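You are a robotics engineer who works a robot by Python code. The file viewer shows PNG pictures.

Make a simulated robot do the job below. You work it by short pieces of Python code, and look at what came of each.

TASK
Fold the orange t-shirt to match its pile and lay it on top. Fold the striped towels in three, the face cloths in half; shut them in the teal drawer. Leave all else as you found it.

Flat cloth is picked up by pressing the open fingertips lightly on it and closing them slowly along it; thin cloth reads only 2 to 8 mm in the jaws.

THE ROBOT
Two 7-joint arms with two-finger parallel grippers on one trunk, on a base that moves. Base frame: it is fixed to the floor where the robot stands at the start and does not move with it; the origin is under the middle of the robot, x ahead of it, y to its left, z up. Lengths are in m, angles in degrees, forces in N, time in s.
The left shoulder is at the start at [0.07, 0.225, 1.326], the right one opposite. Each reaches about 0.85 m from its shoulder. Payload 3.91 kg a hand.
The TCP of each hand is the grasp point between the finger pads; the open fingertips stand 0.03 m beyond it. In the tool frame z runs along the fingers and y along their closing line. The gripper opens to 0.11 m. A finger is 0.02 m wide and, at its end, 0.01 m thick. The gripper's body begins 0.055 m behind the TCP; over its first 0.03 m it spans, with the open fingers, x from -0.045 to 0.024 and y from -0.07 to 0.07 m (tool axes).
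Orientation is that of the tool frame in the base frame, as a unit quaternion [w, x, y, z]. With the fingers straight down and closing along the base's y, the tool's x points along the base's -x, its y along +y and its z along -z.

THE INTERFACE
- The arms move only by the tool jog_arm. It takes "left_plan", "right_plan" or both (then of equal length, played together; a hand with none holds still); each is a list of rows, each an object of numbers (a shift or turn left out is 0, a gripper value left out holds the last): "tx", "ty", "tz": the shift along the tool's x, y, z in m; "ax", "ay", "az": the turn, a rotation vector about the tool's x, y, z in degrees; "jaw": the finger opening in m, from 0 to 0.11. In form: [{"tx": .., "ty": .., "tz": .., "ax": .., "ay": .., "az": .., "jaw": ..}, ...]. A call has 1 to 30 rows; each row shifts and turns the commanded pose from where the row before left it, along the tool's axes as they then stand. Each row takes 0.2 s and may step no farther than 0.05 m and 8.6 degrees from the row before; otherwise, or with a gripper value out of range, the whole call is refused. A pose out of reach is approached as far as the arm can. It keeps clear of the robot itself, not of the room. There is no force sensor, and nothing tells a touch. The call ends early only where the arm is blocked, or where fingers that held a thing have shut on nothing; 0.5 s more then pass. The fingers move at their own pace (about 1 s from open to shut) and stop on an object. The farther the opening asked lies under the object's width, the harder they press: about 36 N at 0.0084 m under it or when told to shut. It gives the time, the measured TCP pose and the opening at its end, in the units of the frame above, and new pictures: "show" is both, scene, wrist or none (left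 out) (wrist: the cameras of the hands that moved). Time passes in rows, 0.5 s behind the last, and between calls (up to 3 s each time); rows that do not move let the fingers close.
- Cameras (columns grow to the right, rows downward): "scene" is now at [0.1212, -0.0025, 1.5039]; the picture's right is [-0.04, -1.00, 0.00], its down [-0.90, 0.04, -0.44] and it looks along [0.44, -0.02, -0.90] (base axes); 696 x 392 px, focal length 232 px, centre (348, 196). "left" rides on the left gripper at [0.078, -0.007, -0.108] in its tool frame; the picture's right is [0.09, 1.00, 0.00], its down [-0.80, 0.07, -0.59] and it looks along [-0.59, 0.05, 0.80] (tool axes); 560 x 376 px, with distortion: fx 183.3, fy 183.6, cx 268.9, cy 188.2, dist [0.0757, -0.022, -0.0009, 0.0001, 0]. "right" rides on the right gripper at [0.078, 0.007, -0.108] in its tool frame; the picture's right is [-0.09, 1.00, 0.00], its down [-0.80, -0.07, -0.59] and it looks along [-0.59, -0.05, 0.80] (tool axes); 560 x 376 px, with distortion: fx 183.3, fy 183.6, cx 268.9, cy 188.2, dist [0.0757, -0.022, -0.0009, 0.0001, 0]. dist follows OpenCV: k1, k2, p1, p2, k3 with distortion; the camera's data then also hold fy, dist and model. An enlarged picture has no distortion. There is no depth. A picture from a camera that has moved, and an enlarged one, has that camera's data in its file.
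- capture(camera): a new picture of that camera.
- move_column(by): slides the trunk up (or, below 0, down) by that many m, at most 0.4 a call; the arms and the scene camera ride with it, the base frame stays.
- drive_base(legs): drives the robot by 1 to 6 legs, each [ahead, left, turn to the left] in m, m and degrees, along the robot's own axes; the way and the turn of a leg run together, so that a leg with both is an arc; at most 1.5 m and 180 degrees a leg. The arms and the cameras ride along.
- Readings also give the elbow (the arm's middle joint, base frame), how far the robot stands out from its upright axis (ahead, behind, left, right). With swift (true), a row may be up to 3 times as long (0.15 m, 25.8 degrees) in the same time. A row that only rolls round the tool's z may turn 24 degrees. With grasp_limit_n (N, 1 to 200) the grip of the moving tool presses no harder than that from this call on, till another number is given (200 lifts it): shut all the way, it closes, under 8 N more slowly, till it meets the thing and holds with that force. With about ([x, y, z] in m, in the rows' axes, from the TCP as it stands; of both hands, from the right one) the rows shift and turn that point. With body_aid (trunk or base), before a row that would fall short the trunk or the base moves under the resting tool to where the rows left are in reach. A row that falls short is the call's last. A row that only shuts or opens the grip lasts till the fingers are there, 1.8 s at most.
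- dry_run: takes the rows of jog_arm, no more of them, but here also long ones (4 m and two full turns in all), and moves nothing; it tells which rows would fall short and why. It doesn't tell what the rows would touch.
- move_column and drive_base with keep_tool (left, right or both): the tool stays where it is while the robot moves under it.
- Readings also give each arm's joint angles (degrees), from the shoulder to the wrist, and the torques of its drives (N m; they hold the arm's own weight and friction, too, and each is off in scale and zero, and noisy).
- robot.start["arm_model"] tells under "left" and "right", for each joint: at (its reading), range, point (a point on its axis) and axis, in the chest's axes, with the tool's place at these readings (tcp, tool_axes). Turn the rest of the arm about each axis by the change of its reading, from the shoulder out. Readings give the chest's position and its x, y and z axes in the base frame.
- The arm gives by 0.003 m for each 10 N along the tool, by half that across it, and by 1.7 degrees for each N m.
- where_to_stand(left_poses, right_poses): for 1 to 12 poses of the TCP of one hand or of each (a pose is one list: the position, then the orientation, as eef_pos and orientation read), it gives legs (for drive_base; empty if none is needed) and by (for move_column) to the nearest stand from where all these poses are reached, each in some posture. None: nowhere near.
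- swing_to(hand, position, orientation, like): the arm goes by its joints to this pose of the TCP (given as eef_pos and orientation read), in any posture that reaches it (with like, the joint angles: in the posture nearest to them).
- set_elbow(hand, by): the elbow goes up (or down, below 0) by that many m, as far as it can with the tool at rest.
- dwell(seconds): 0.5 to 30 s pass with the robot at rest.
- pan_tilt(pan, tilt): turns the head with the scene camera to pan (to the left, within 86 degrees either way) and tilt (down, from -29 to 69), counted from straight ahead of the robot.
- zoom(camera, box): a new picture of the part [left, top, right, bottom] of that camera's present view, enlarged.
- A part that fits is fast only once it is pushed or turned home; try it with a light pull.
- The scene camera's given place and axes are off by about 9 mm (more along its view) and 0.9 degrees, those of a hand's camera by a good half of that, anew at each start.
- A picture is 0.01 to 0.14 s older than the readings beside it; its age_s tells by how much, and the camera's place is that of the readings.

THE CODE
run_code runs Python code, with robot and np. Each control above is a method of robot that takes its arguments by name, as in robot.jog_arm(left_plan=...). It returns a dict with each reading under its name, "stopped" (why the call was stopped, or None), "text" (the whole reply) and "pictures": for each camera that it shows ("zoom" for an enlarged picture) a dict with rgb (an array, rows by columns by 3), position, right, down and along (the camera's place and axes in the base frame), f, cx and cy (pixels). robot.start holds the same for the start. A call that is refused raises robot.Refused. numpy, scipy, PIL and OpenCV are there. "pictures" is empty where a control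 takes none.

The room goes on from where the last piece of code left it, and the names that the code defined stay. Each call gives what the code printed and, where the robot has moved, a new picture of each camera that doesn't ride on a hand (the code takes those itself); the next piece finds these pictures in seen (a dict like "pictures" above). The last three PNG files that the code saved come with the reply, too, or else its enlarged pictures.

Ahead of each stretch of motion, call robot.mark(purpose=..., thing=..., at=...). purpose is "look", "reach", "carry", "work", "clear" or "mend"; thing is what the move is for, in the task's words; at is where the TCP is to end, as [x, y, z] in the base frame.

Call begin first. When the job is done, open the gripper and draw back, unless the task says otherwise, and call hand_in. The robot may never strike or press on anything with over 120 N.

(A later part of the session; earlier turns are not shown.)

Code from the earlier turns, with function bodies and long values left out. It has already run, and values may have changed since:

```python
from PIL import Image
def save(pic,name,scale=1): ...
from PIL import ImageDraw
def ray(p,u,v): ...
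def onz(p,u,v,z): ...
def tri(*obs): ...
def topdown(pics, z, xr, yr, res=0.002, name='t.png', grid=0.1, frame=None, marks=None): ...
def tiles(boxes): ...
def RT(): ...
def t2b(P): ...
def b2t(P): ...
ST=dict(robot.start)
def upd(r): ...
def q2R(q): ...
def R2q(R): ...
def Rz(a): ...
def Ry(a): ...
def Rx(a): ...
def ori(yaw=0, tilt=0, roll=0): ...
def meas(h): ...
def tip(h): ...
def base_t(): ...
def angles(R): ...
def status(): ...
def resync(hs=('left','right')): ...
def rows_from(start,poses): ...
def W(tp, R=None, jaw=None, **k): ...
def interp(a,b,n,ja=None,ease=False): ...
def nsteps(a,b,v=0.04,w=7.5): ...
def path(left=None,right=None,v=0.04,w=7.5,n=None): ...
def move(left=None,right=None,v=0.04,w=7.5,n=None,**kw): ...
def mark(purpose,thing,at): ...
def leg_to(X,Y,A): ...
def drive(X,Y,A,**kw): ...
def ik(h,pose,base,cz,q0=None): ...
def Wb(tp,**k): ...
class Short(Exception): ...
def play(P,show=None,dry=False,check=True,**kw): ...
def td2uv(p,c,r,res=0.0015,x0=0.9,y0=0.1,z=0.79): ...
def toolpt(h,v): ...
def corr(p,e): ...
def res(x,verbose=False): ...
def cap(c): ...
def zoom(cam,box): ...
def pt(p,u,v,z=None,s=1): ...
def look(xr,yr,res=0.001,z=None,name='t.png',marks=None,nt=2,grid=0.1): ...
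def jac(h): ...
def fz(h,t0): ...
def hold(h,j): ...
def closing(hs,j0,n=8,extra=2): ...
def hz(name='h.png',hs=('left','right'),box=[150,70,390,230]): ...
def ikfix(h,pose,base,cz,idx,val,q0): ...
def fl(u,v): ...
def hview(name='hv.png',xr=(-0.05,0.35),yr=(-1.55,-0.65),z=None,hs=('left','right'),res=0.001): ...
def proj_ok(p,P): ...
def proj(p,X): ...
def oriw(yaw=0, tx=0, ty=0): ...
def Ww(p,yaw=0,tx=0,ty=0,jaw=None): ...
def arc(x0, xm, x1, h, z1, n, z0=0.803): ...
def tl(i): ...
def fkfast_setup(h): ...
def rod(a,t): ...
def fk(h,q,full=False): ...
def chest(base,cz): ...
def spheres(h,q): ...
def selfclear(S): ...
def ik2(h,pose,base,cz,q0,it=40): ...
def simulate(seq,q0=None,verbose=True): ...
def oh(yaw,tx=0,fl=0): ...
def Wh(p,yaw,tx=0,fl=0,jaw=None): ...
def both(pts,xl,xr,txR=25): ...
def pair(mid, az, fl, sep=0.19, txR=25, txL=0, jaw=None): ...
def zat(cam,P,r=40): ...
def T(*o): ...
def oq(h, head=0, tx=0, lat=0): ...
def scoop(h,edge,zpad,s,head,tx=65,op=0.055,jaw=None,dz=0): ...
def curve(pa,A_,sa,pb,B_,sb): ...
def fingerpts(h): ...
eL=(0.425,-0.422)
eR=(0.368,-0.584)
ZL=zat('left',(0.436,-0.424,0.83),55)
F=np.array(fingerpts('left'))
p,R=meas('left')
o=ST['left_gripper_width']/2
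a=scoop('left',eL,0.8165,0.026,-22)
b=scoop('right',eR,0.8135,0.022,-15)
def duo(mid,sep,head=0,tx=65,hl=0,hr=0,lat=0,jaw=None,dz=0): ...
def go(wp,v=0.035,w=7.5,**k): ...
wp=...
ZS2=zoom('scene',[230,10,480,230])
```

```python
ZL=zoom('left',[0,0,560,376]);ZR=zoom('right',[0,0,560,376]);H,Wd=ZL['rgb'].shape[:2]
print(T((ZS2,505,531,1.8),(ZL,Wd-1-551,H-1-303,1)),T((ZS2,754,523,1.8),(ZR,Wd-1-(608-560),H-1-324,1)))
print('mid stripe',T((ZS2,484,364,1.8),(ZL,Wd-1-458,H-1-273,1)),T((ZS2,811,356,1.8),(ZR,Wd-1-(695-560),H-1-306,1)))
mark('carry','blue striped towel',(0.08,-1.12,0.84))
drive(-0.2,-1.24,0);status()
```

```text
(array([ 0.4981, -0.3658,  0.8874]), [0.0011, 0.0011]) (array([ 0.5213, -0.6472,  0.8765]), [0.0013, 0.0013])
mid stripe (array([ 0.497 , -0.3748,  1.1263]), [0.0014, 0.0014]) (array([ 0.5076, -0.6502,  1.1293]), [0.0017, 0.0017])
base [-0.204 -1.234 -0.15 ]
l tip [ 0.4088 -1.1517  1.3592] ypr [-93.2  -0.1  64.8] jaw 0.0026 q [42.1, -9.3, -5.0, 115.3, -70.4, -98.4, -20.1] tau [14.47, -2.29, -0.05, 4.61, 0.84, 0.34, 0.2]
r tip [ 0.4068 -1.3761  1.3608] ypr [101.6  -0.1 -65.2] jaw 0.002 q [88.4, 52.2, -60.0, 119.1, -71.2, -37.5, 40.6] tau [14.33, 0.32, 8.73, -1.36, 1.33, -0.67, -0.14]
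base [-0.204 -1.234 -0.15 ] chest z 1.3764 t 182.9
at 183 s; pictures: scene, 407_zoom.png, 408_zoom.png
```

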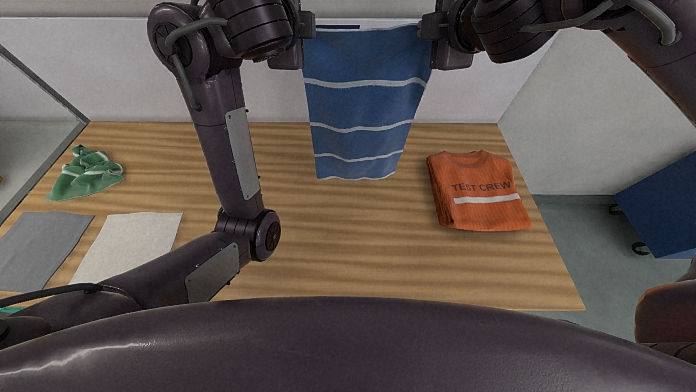

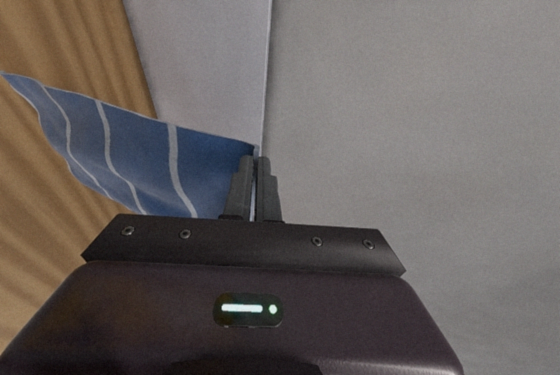

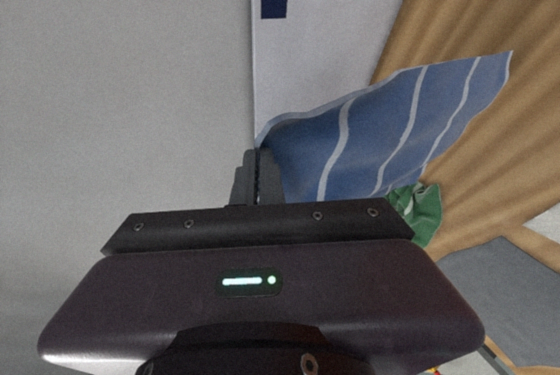

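```python
Yb=-1.25
mark('work','blue striped towel',(0.06,Yb+0.11,0.85))
wp=[duo((x,Yb,z),0.228,0,tx,-3,12) for x,z,tx in((0.60,1.31,68),(0.53,1.245,66),(0.32,1.05,62),(0.17,0.90,58),(0.10,0.838,54))]
go(wp,v=[0.04,0.025,0.035,0.035,0.025]);status()
pics=look((0.0,0.75),(-1.65,-0.85),res=0.001);hz(box=[60,0,480,280])
```

```text
l tip [ 0.1007 -1.1352  0.8375] ypr [-92.9  -0.1  54. ] jaw 0.0026 q [0.8, 35.1, -94.3, 99.4, 74.2, -30.9, -59.8] tau [2.0, 1.06, 0.48, 6.78, 0.7, 0.57, 0.16]
r tip [ 0.1003 -1.3625  0.8379] ypr [102.   -0.1 -53.9] jaw 0.002 q [17.0, 43.7, -113.4, 102.8, 71.4, -32.0, -49.9] tau [3.29, 3.12, 1.73, 5.32, 0.92, 0.51, -0.05]
base [-0.204 -1.234 -0.15 ] chest z 1.376 t 190.0
at 190 s; pictures: scene, t.png, h.png
```

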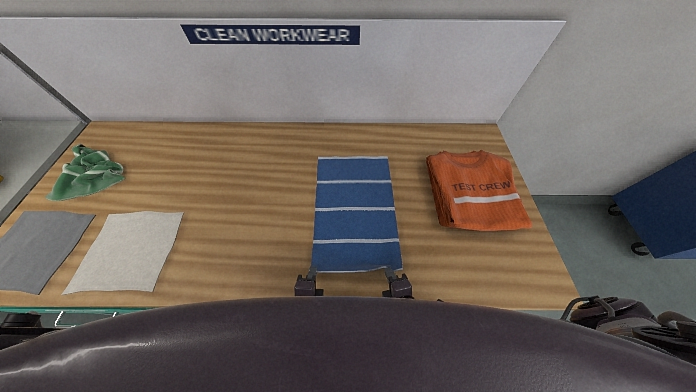

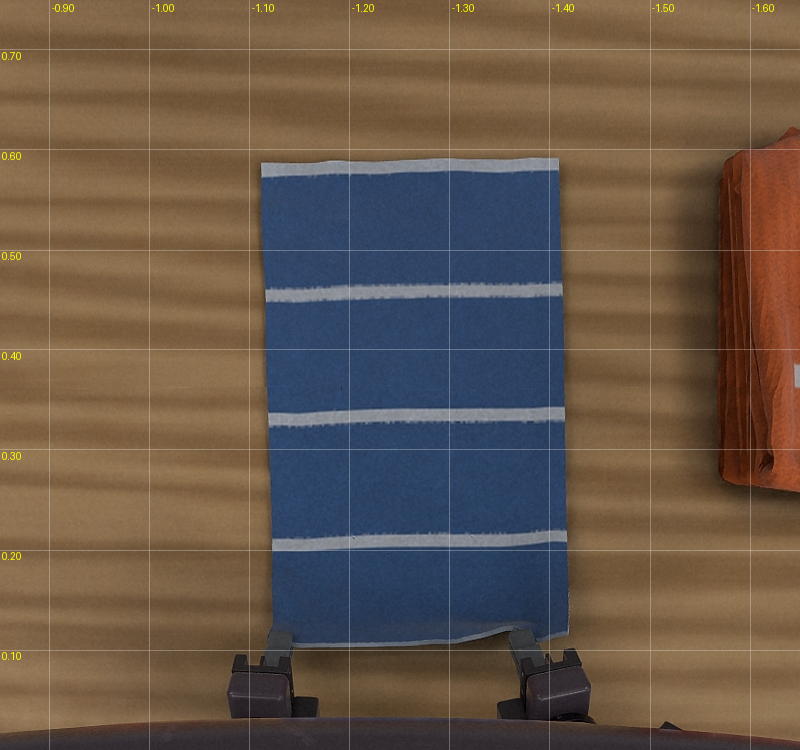

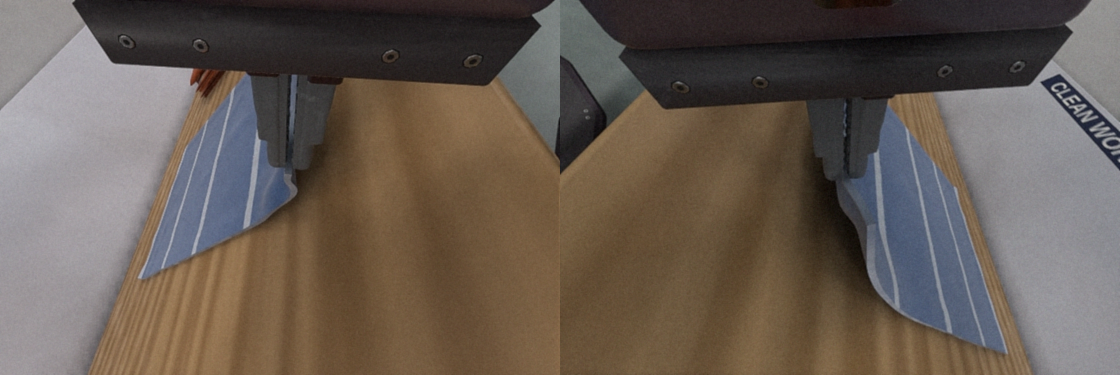

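```python
mark('clear','blue striped towel',(0.05,Yb+0.13,0.92))
go([duo((0.096,Yb,0.826),0.228,0,52,-3,12),duo((0.094,Yb,0.827),0.228,0,52,-3,12,jaw=0.022),duo((0.062,Yb,0.835),0.228,0,50,-2,8),duo((0.075,Yb,0.91),0.27,0,35,0,0)],v=[0.02,0.002,0.02,0.035])
pics=look((0.0,0.75),(-1.65,-0.85),res=0.001,name='t0.png')
mark('reach','green striped towel',(0.39,-0.11,0.83))
drive(-0.14,-0.27,0);status()
pics=look((0.2,0.8),(-0.55,0.15),res=0.0007,z=0.805)
```

```text
base [-0.14  -0.283  0.25 ]
l tip [ 0.1355 -0.1585  0.9084] ypr [-89.5  -0.   35. ] jaw 0.0224 q [-11.6, 41.5, -75.9, 126.8, 72.5, -51.4, -81.1] tau [0.6, 2.25, 0.23, 8.19, 0.23, 0.65, 0.04]
r tip [ 0.138  -0.4284  0.9096] ypr [ 90.6  -0.  -35.2] jaw 0.0218 q [6.6, 50.7, -95.1, 128.3, 73.9, -56.0, -67.1] tau [2.46, 3.68, 1.52, 6.8, 0.45, 0.55, -0.12]
base [-0.14  -0.283  0.25 ] chest z 1.377 t 198.5
at 199 s; pictures: scene, t0.png, t.png
```

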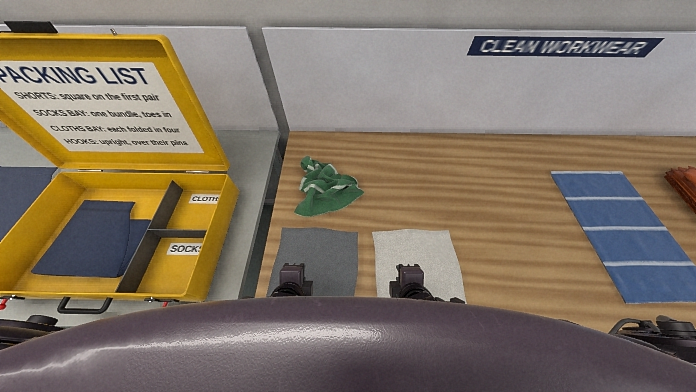

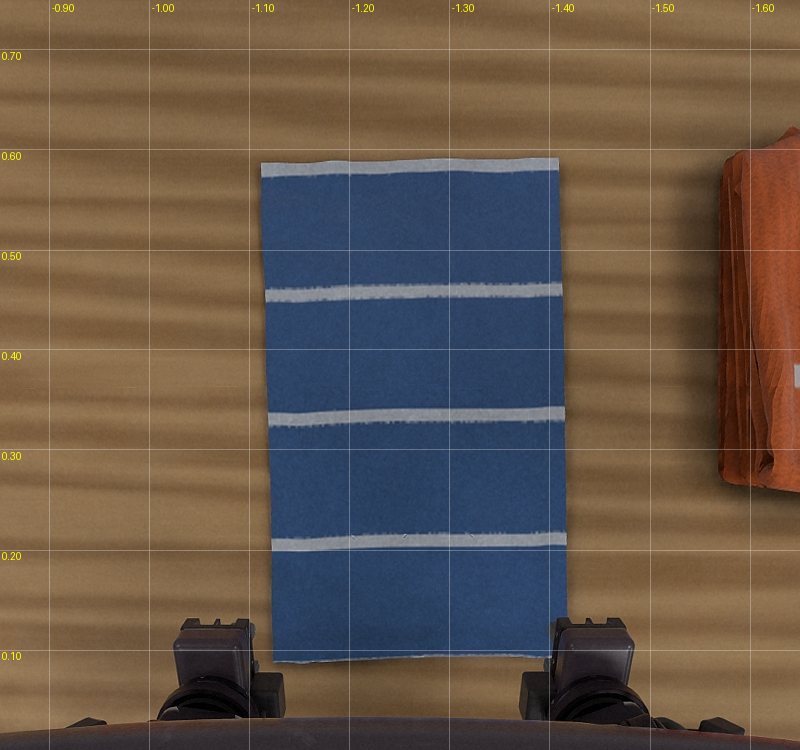

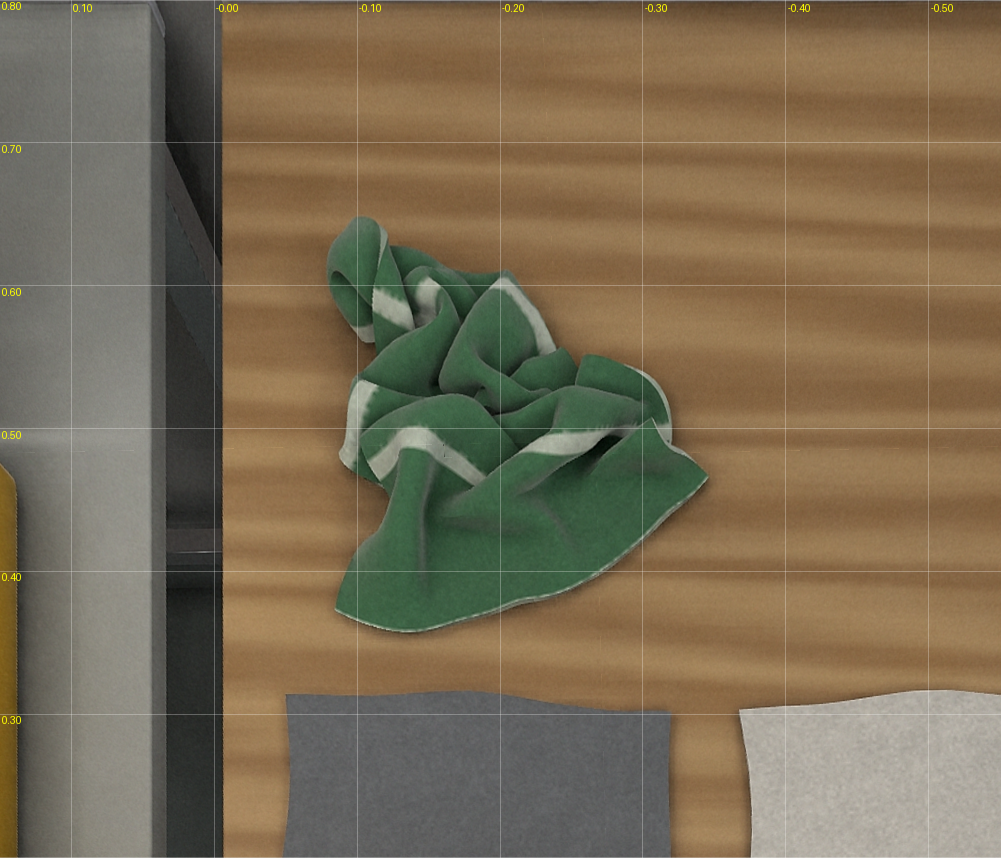

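```python
ZS=zoom('scene',[285,165,375,222]);save(ZS,'z.png',1.5)
ZL=zat('left',(0.40,-0.15,0.81),50);ZR=zat('right',(0.43,-0.28,0.81),45)
save(ZL,'l.png',1.5);save(ZR,'r.png',1.5)
```

```text
at 199 s; pictures: z.png, l.png, r.png
```

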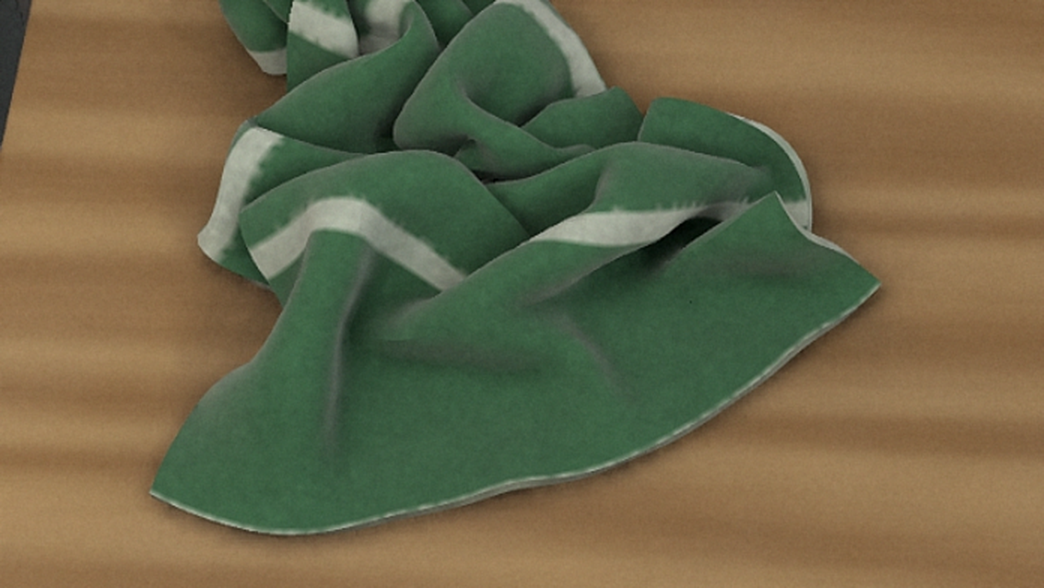

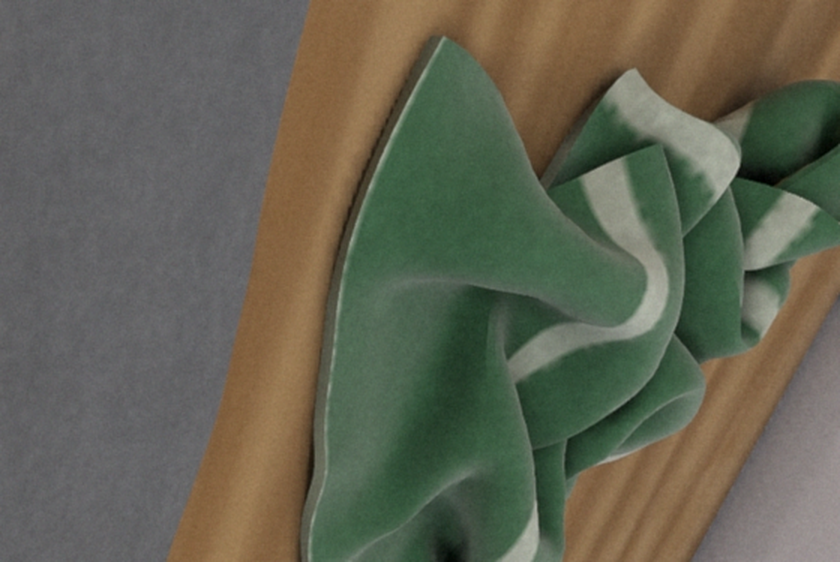

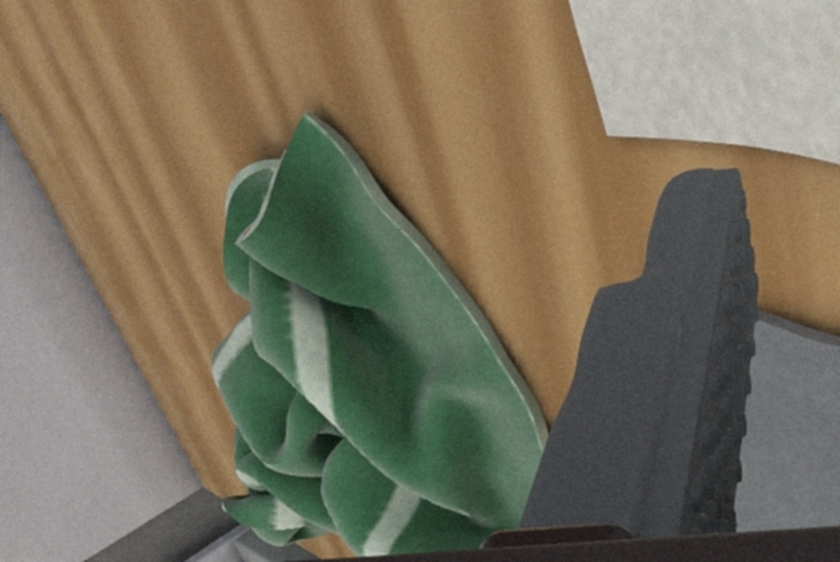

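```python
print(T((ZS,151,491,1.5),(ZL,445,38,1.5)),T((ZS,880,284,1.5),(ZR,305,114,1.5)))
gL=np.array([0.383,-0.115,0]);gR=np.array([0.455,-0.303,0])
def Wq(h,p,head=0,tx=0,lat=0,jaw=None): return W(p,R=oq(h,head,tx,lat),jaw=jaw)
P=path(left=[Wq('left',gL+[-0.01,0,0.86],-18,3,jaw=0.03),Wq('left',gL+[0,0,0.825],-18)],right=[Wq('right',gR+[-0.01,0,0.87],40,3,jaw=0.029),Wq('right',gR+[0,0,0.835],40)],v=[0.035,0.02])
play(P);status()
hview(xr=(0.3,0.6),yr=(-0.45,0.0),z=0.804,res=0.0007)
```

```text
(array([ 0.3734, -0.0849,  0.8064]), [0.0, 0.0]) (array([ 0.4629, -0.3447,  0.8103]), [0.0004, 0.0004])
l tip [ 0.3829 -0.1158  0.8262] ypr [-108.2    0.1    0.1] jaw 0.0304 q [16.6, 0.5, -5.5, 69.4, -24.7, -85.0, -78.8] tau [12.58, -1.14, 0.35, 8.72, -0.03, -0.03, 0.13]
r tip [ 0.4563 -0.3022  0.8341] ypr [130.2  -0.    0. ] jaw 0.029 q [47.7, -10.5, -23.1, 23.4, -28.8, -68.4, -79.3] tau [18.58, -3.52, 1.17, 7.27, -0.09, -0.1, -0.03]
base [-0.14  -0.283  0.25 ] chest z 1.3771 t 202.2
at 202 s; pictures: scene, hv.png
```

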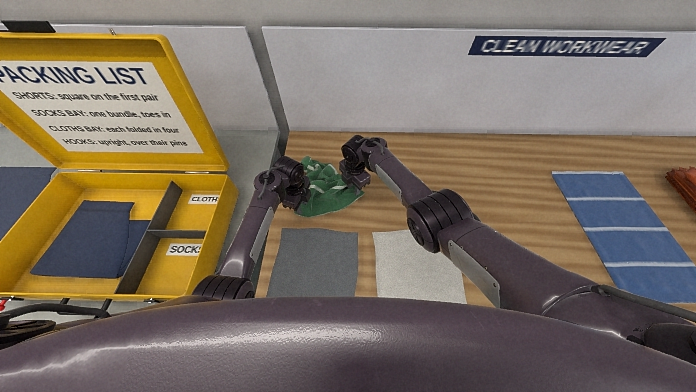

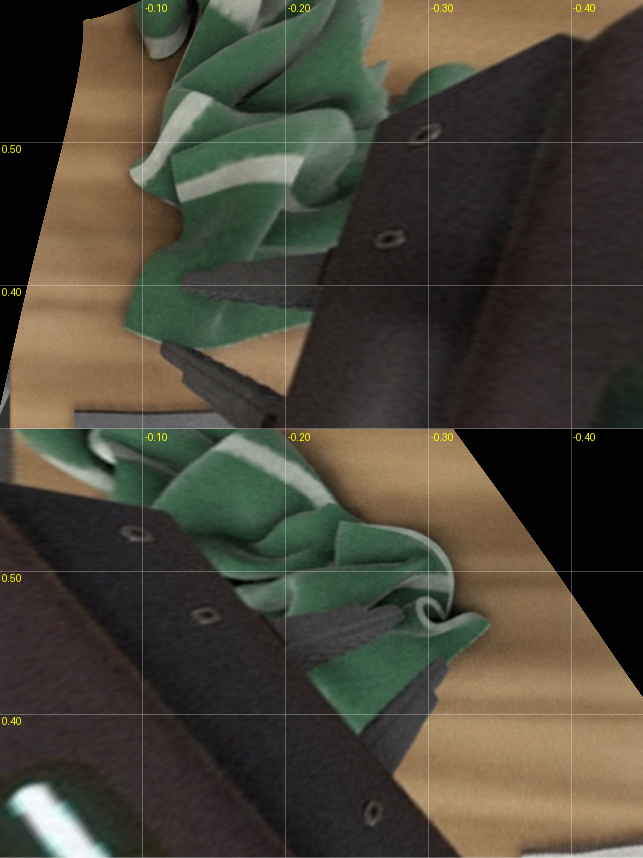

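```python
ZR=zat('right',(0.46,-0.305,0.812),50);ZL=zat('left',(0.39,-0.115,0.81),50)
def annot(Z,pts,name,s=1.5,flip=True):
    im=Image.fromarray(Z['rgb']).resize((int(Z['rgb'].shape[1]*s),int(Z['rgb'].shape[0]*s)),Image.LANCZOS);d=ImageDraw.Draw(im)
    for poly in pts:
        uv=proj(Z,t2b(poly))*s;d.line([tuple(x) for x in uv]+[tuple(uv[0])],fill=(255,0,255))
    (im.rotate(180) if flip else im).save(name)
def foot(pose,op):
    p,R=pose[:2];return [[p+R@np.array([x,s*(op/2+t),0.03]) for x,t in((0.008,0),(-0.008,0),(-0.008,0.008),(0.008,0.008))] for s in(1,-1)]
gR=np.array([0.450,-0.300,0])
annot(ZR,foot(Wq('right',gR+[0,0,0.804],40),0.027),'r.png');annot(ZL,foot(Wq('left',gL+[0,0,0.804],-18),0.03),'l.png')
move(left=Wq('left',gL+[0,0,0.802],-18),right=Wq('right',gR+[0,0,0.802],40),v=0.01,dry=True)
```

```text
4 rows: every row is in reach
at 202 s; pictures: scene, r.png, l.png
```

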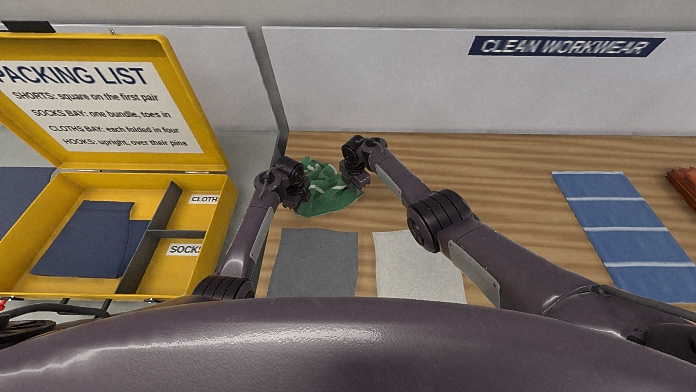

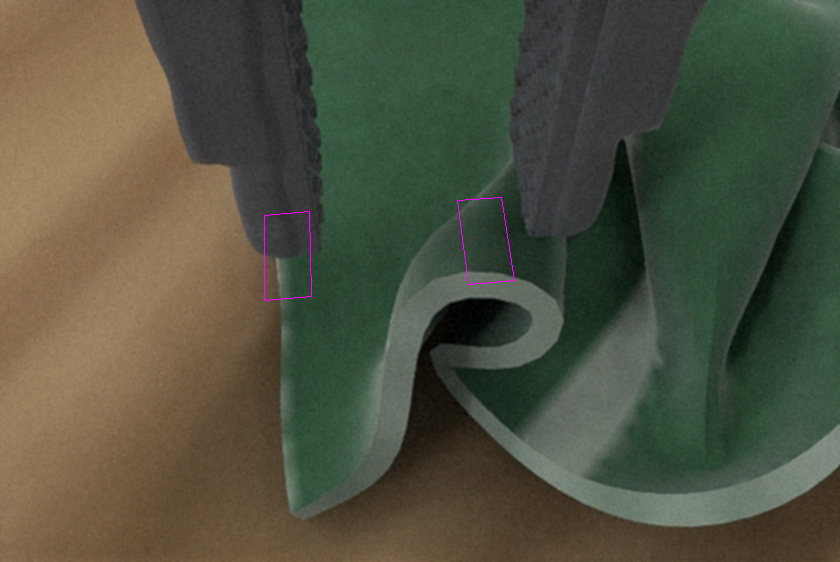

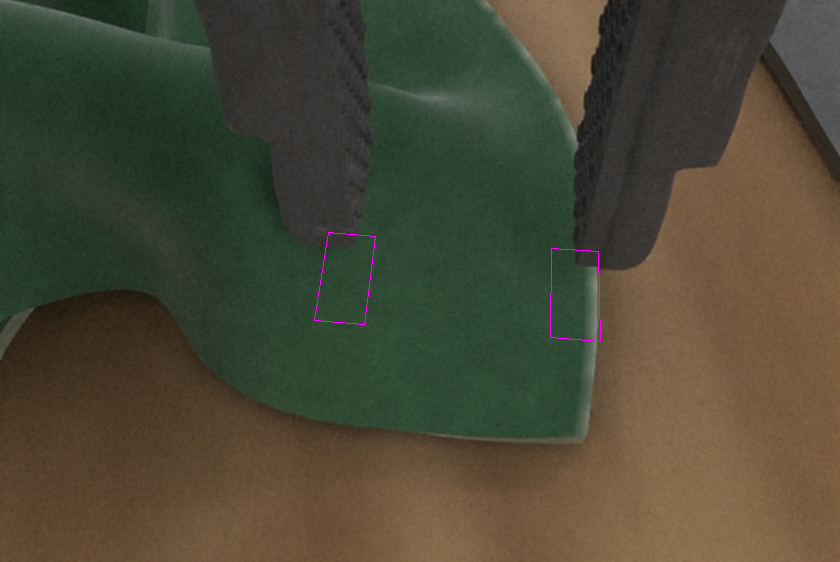

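```python
gR=np.array([0.4415,-0.290,0]);gL=np.array([0.382,-0.1145,0])
move(left=[Wq('left',gL+[0,0,0.812],-18,jaw=0.03),Wq('left',gL+[0,0,0.802],-18)],right=[Wq('right',gR+[0,0,0.817],42,jaw=0.027),Wq('right',gR+[0,0,0.802],42)],v=[0.015,0.008])
print(tip('left'),tip('right'));hz('h0.png')
play({'left':[Wq('left',gL+[0,0,0.8015],-18,jaw=j) for j in(0.024,0.018,0.012,0)],'right':[Wq('right',gR+[0,0,0.8015],42,jaw=j) for j in(0.022,0.017,0.012,0)]},check=False)
status();hz()
```

```text
[ 0.3811 -0.1155  0.8039] [ 0.4452 -0.2878  0.8061]
l tip [ 0.3821 -0.1156  0.8043] ypr [-107.9   -0.     0.2] jaw 0.005 q [17.8, 1.5, -7.5, 64.5, -23.5, -81.0, -78.3] tau [11.19, -0.17, 0.36, 7.05, 0.0, 0.03, 0.16]
r tip [ 0.4476 -0.2847  0.8068] ypr [132.3  -0.   -0.6] jaw 0.0069 q [50.6, -16.0, -19.9, 10.9, -12.4, -61.8, -96.2] tau [11.85, -0.91, 0.2, 2.43, 0.31, -0.3, -0.07]
base [-0.14  -0.283  0.25 ] chest z 1.3764 t 210.5
at 211 s; pictures: scene, h0.png, h.png
```

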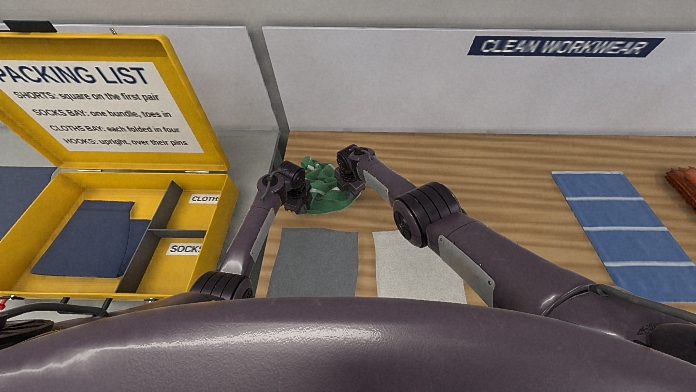

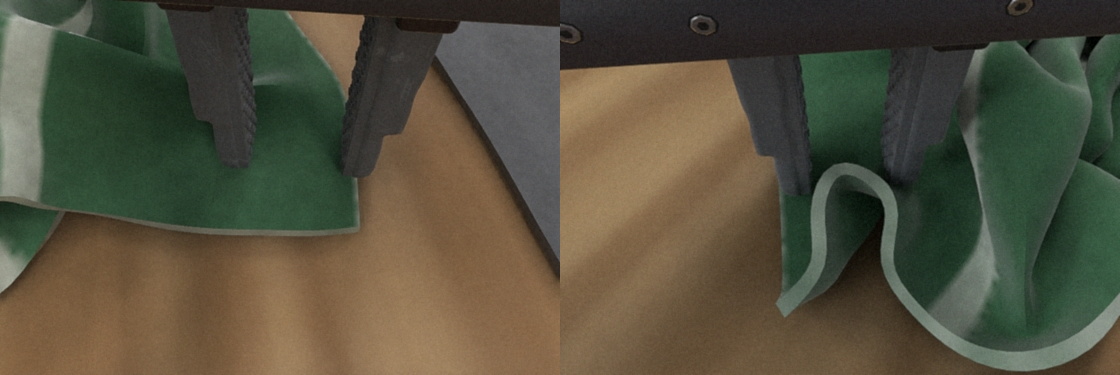

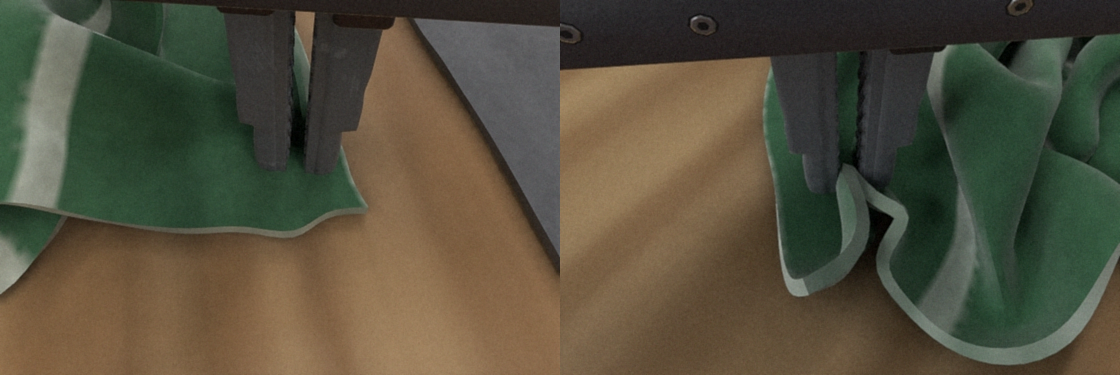

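```python
mark('work','green striped towel',(0.44,-0.17,1.37))
wp=[duo((0.412,-0.201,0.84),0.185,20,8,-34,20),duo((0.40,-0.21,0.95),0.203,12,32,-15,8),duo((0.41,-0.24,1.12),0.21,3,55,-3,2),duo((0.46,-0.28,1.36),0.21,0,66,0,0)]
go(wp,v=[0.015,0.025,0.035,0.04]);status()
ZS2=zoom('scene',[230,10,480,230]);save(ZS2,'z.png',1.8);hz(box=[0,0,560,376])
```

```text
l tip [ 0.459  -0.1757  1.36  ] ypr [-90.    0.1  66. ] jaw 0.0043 q [41.6, 15.7, -30.2, 122.9, 8.3, -93.8, -64.7] tau [13.56, 0.18, 4.34, 4.86, 0.5, 0.99, 0.11]
r tip [ 0.4593 -0.3855  1.3601] ypr [ 89.8   0.3 -66. ] jaw 0.0043 q [40.7, 14.1, -26.9, 123.0, -3.8, -94.3, -55.6] tau [14.34, -0.38, 4.44, 4.09, 0.53, 0.74, -0.09]
base [-0.14  -0.283  0.25 ] chest z 1.3766 t 215.7
at 217 s; pictures: scene, z.png, h.png
```

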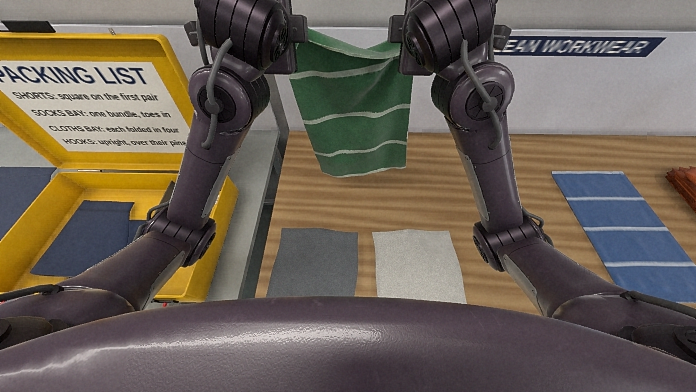

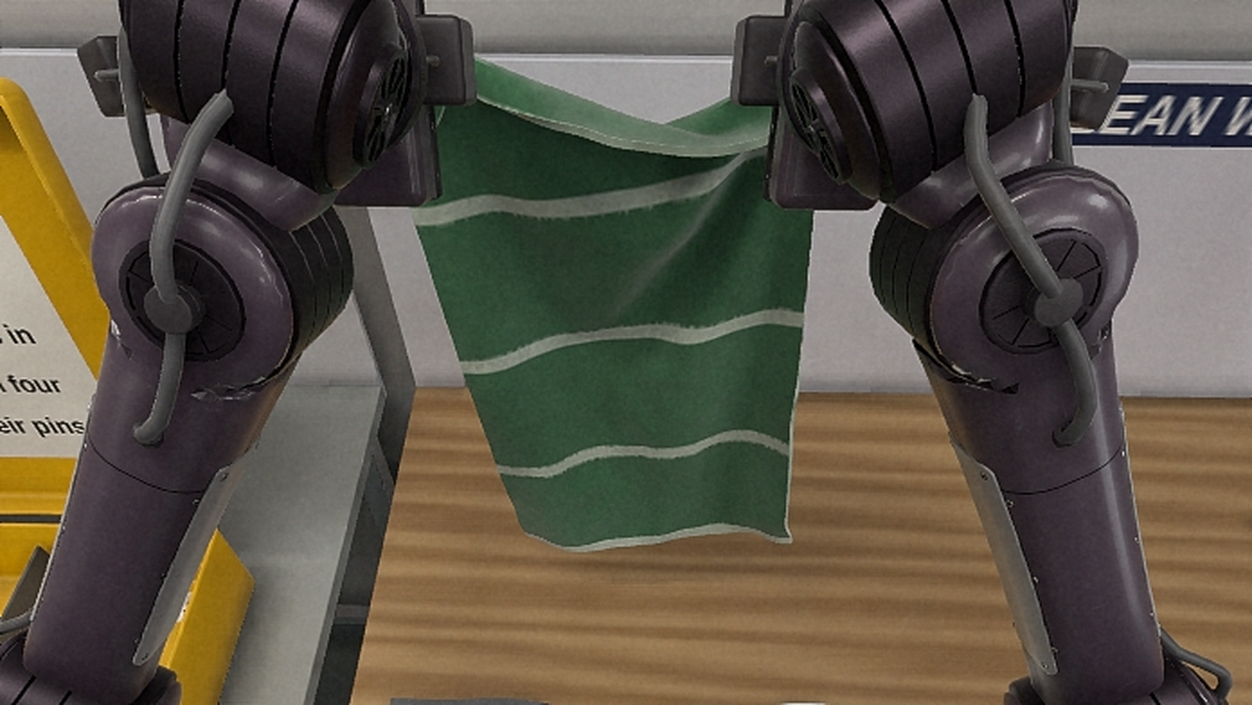

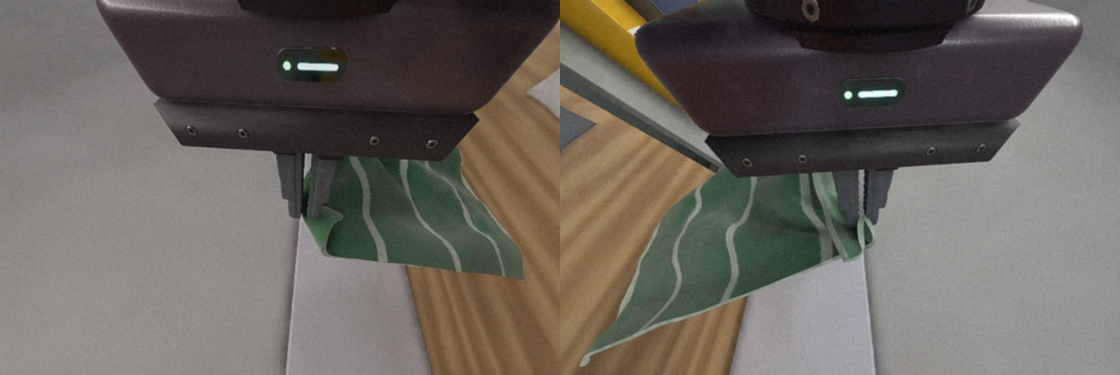

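```python
mark('carry','green striped towel',(0.12,-0.79,0.85))
drive(-0.2,-0.90,0)
Yg=-0.895
wp=[duo((x,Yg,z),0.226,0,tx,0,0) for x,z,tx in((0.60,1.285,68),(0.53,1.22,64),(0.33,1.035,48),(0.19,0.905,22),(0.145,0.86,8))]
P=path(left=[x[0] for x in wp],right=[x[1] for x in wp],v=[0.04,0.025,0.035,0.035,0.025]);play(P);status()
pics=look((0.0,0.75),(-1.45,-0.55),res=0.001);hz(box=[60,0,480,280])
```

```text
base [-0.202 -0.906 -0.35 ]
l tip [ 0.1452 -0.7815  0.8608] ypr [-90.    0.1   8. ] jaw 0.0043 q [-18.8, 12.9, -25.0, 113.5, 5.9, -83.8, -67.8] tau [4.16, -0.86, 0.71, 8.69, 0.01, 0.03, 0.12]
r tip [ 0.1443 -1.0069  0.86  ] ypr [90.  -0.1 -8. ] jaw 0.0043 q [-16.0, 14.1, -27.6, 112.2, -4.8, -84.4, -54.6] tau [4.92, -0.21, 1.04, 7.99, 0.1, 0.03, -0.04]
base [-0.202 -0.906 -0.35 ] chest z 1.3768 t 227.5
at 228 s; pictures: scene, t.png, h.png
```

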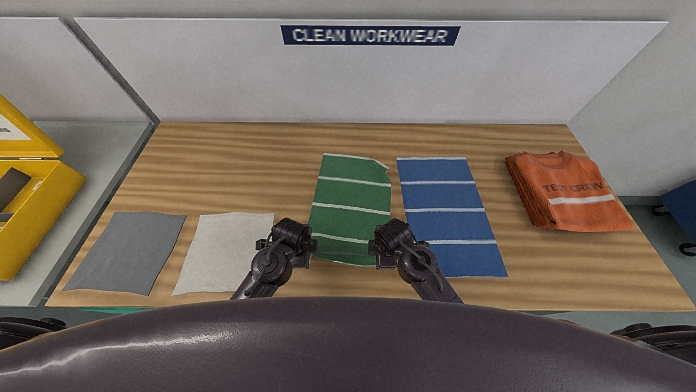

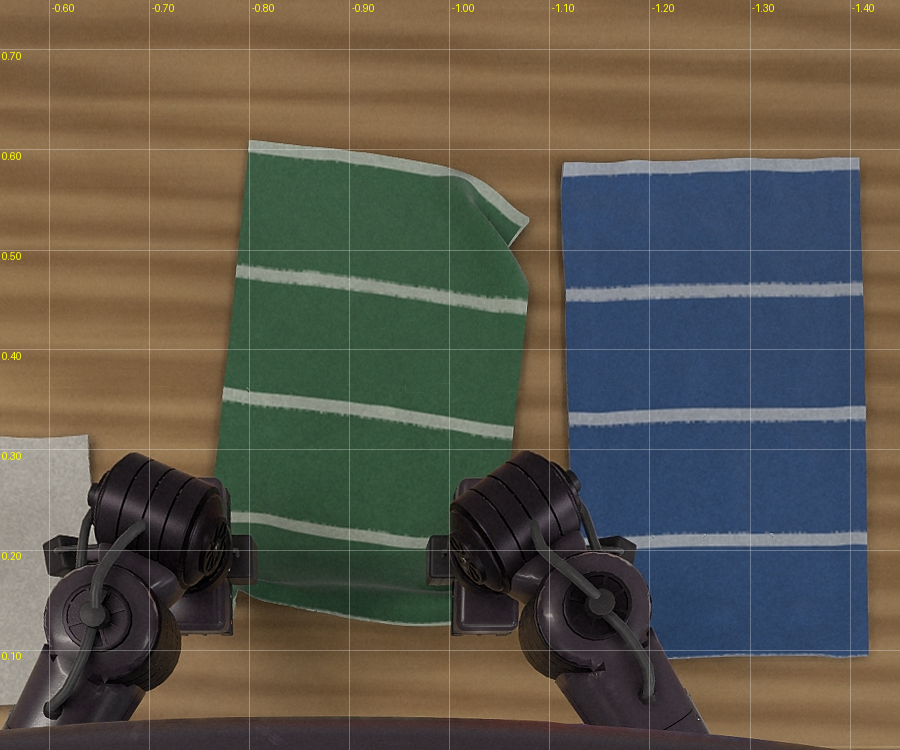

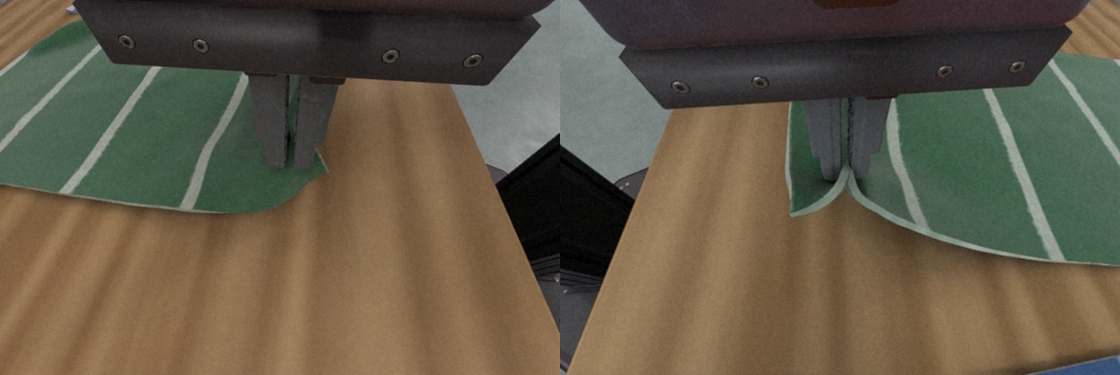

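```python
move(left=[Wq('left',(0.115,-0.782,0.83),0,4),Wq('left',(0.095,-0.782,0.812),0,2)],right=[Wq('right',(0.132,-1.007,0.83),0,4),Wq('right',(0.122,-1.007,0.812),0,2)],v=0.02)
mark('clear','green striped towel',(0.07,-0.76,0.90))
move(left=[Wq('left',(0.092,-0.782,0.815),0,2,jaw=0.035),Wq('left',(0.075,-0.77,0.87),0,12)],right=[Wq('right',(0.119,-1.007,0.815),0,2,jaw=0.035),Wq('right',(0.085,-1.02,0.87),0,12)],v=[0.002,0.03])
status()
pics=look((0.0,0.75),(-1.45,-0.55),res=0.001);hz(box=[60,0,480,280])
```

```text
l tip [ 0.0748 -0.7699  0.8708] ypr [-89.9  -0.1  11.9] jaw 0.0353 q [-28.9, 28.4, -34.2, 124.9, 17.1, -76.2, -63.3] tau [1.32, 1.57, 0.59, 8.66, 0.23, 0.22, 0.18]
r tip [ 0.0839 -1.0193  0.8698] ypr [ 89.8   0.  -11.9] jaw 0.0353 q [-22.2, 30.4, -37.1, 122.8, 1.6, -78.3, -45.1] tau [1.72, 0.96, 1.66, 8.21, 0.11, 0.03, -0.11]
base [-0.202 -0.906 -0.35 ] chest z 1.3768 t 230.8
at 231 s; pictures: scene, t.png, h.png
```

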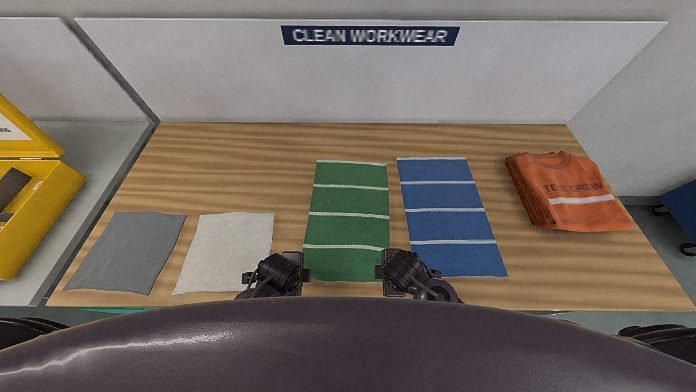

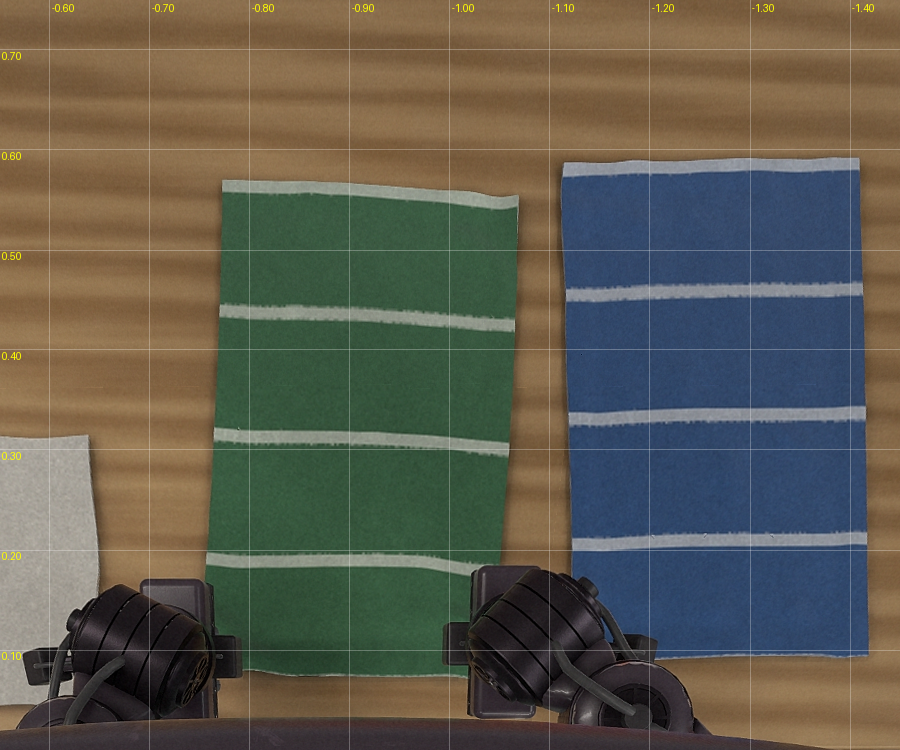

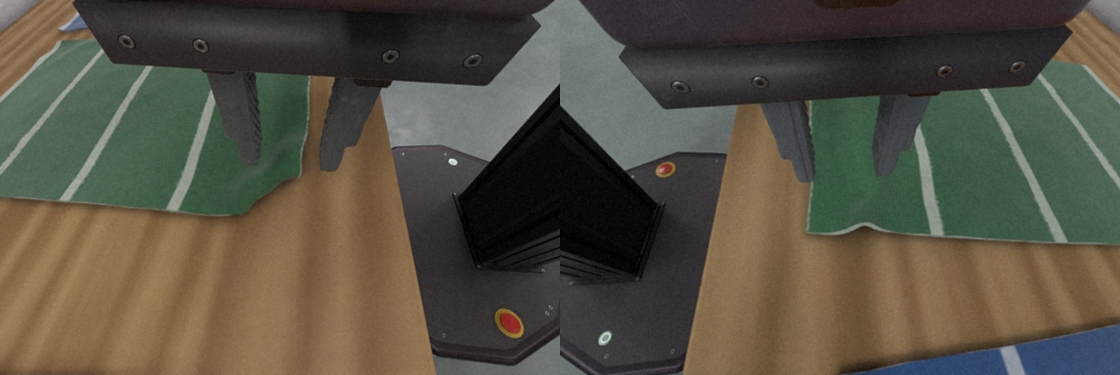

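```python
mark('reach','teal drawer',(-0.055,-0.385,0.695))
drive(-0.56,-0.62,0);status()
S=cap('scene');uv=proj(S,t2b([[-0.045,-0.375,0.686]]))[0];print(uv)
ZS=zoom('scene',[uv[0]-85,uv[1]-50,uv[0]+85,uv[1]+45]);save(ZS,'z.png',2)
ZL=zat('left',(-0.045,-0.375,0.686),75);save(ZL,'l.png',2)
ZR=zat('right',(0.1,-0.66,0.70),90);save(ZR,'r.png',2)
```

```text
base [-0.562 -0.622 -0.25 ]
l tip [-0.2874 -0.4829  0.8703] ypr [-89.9   0.   11.8] jaw 0.0353 q [-29.0, 28.4, -34.1, 124.8, 17.0, -76.1, -63.3] tau [0.7, 1.03, 0.73, 8.44, 0.04, 0.16, 0.11]
r tip [-0.2774 -0.7327  0.8703] ypr [ 90.1  -0.  -11.9] jaw 0.0353 q [-22.4, 30.1, -36.8, 122.9, 1.4, -78.4, -45.3] tau [2.15, 0.94, 1.92, 7.5, 0.1, 0.03, -0.11]
base [-0.562 -0.622 -0.25 ] chest z 1.3769 t 234.0
[288.2225 225.7308]
at 234 s; pictures: scene, z.png, l.png, r.png
```

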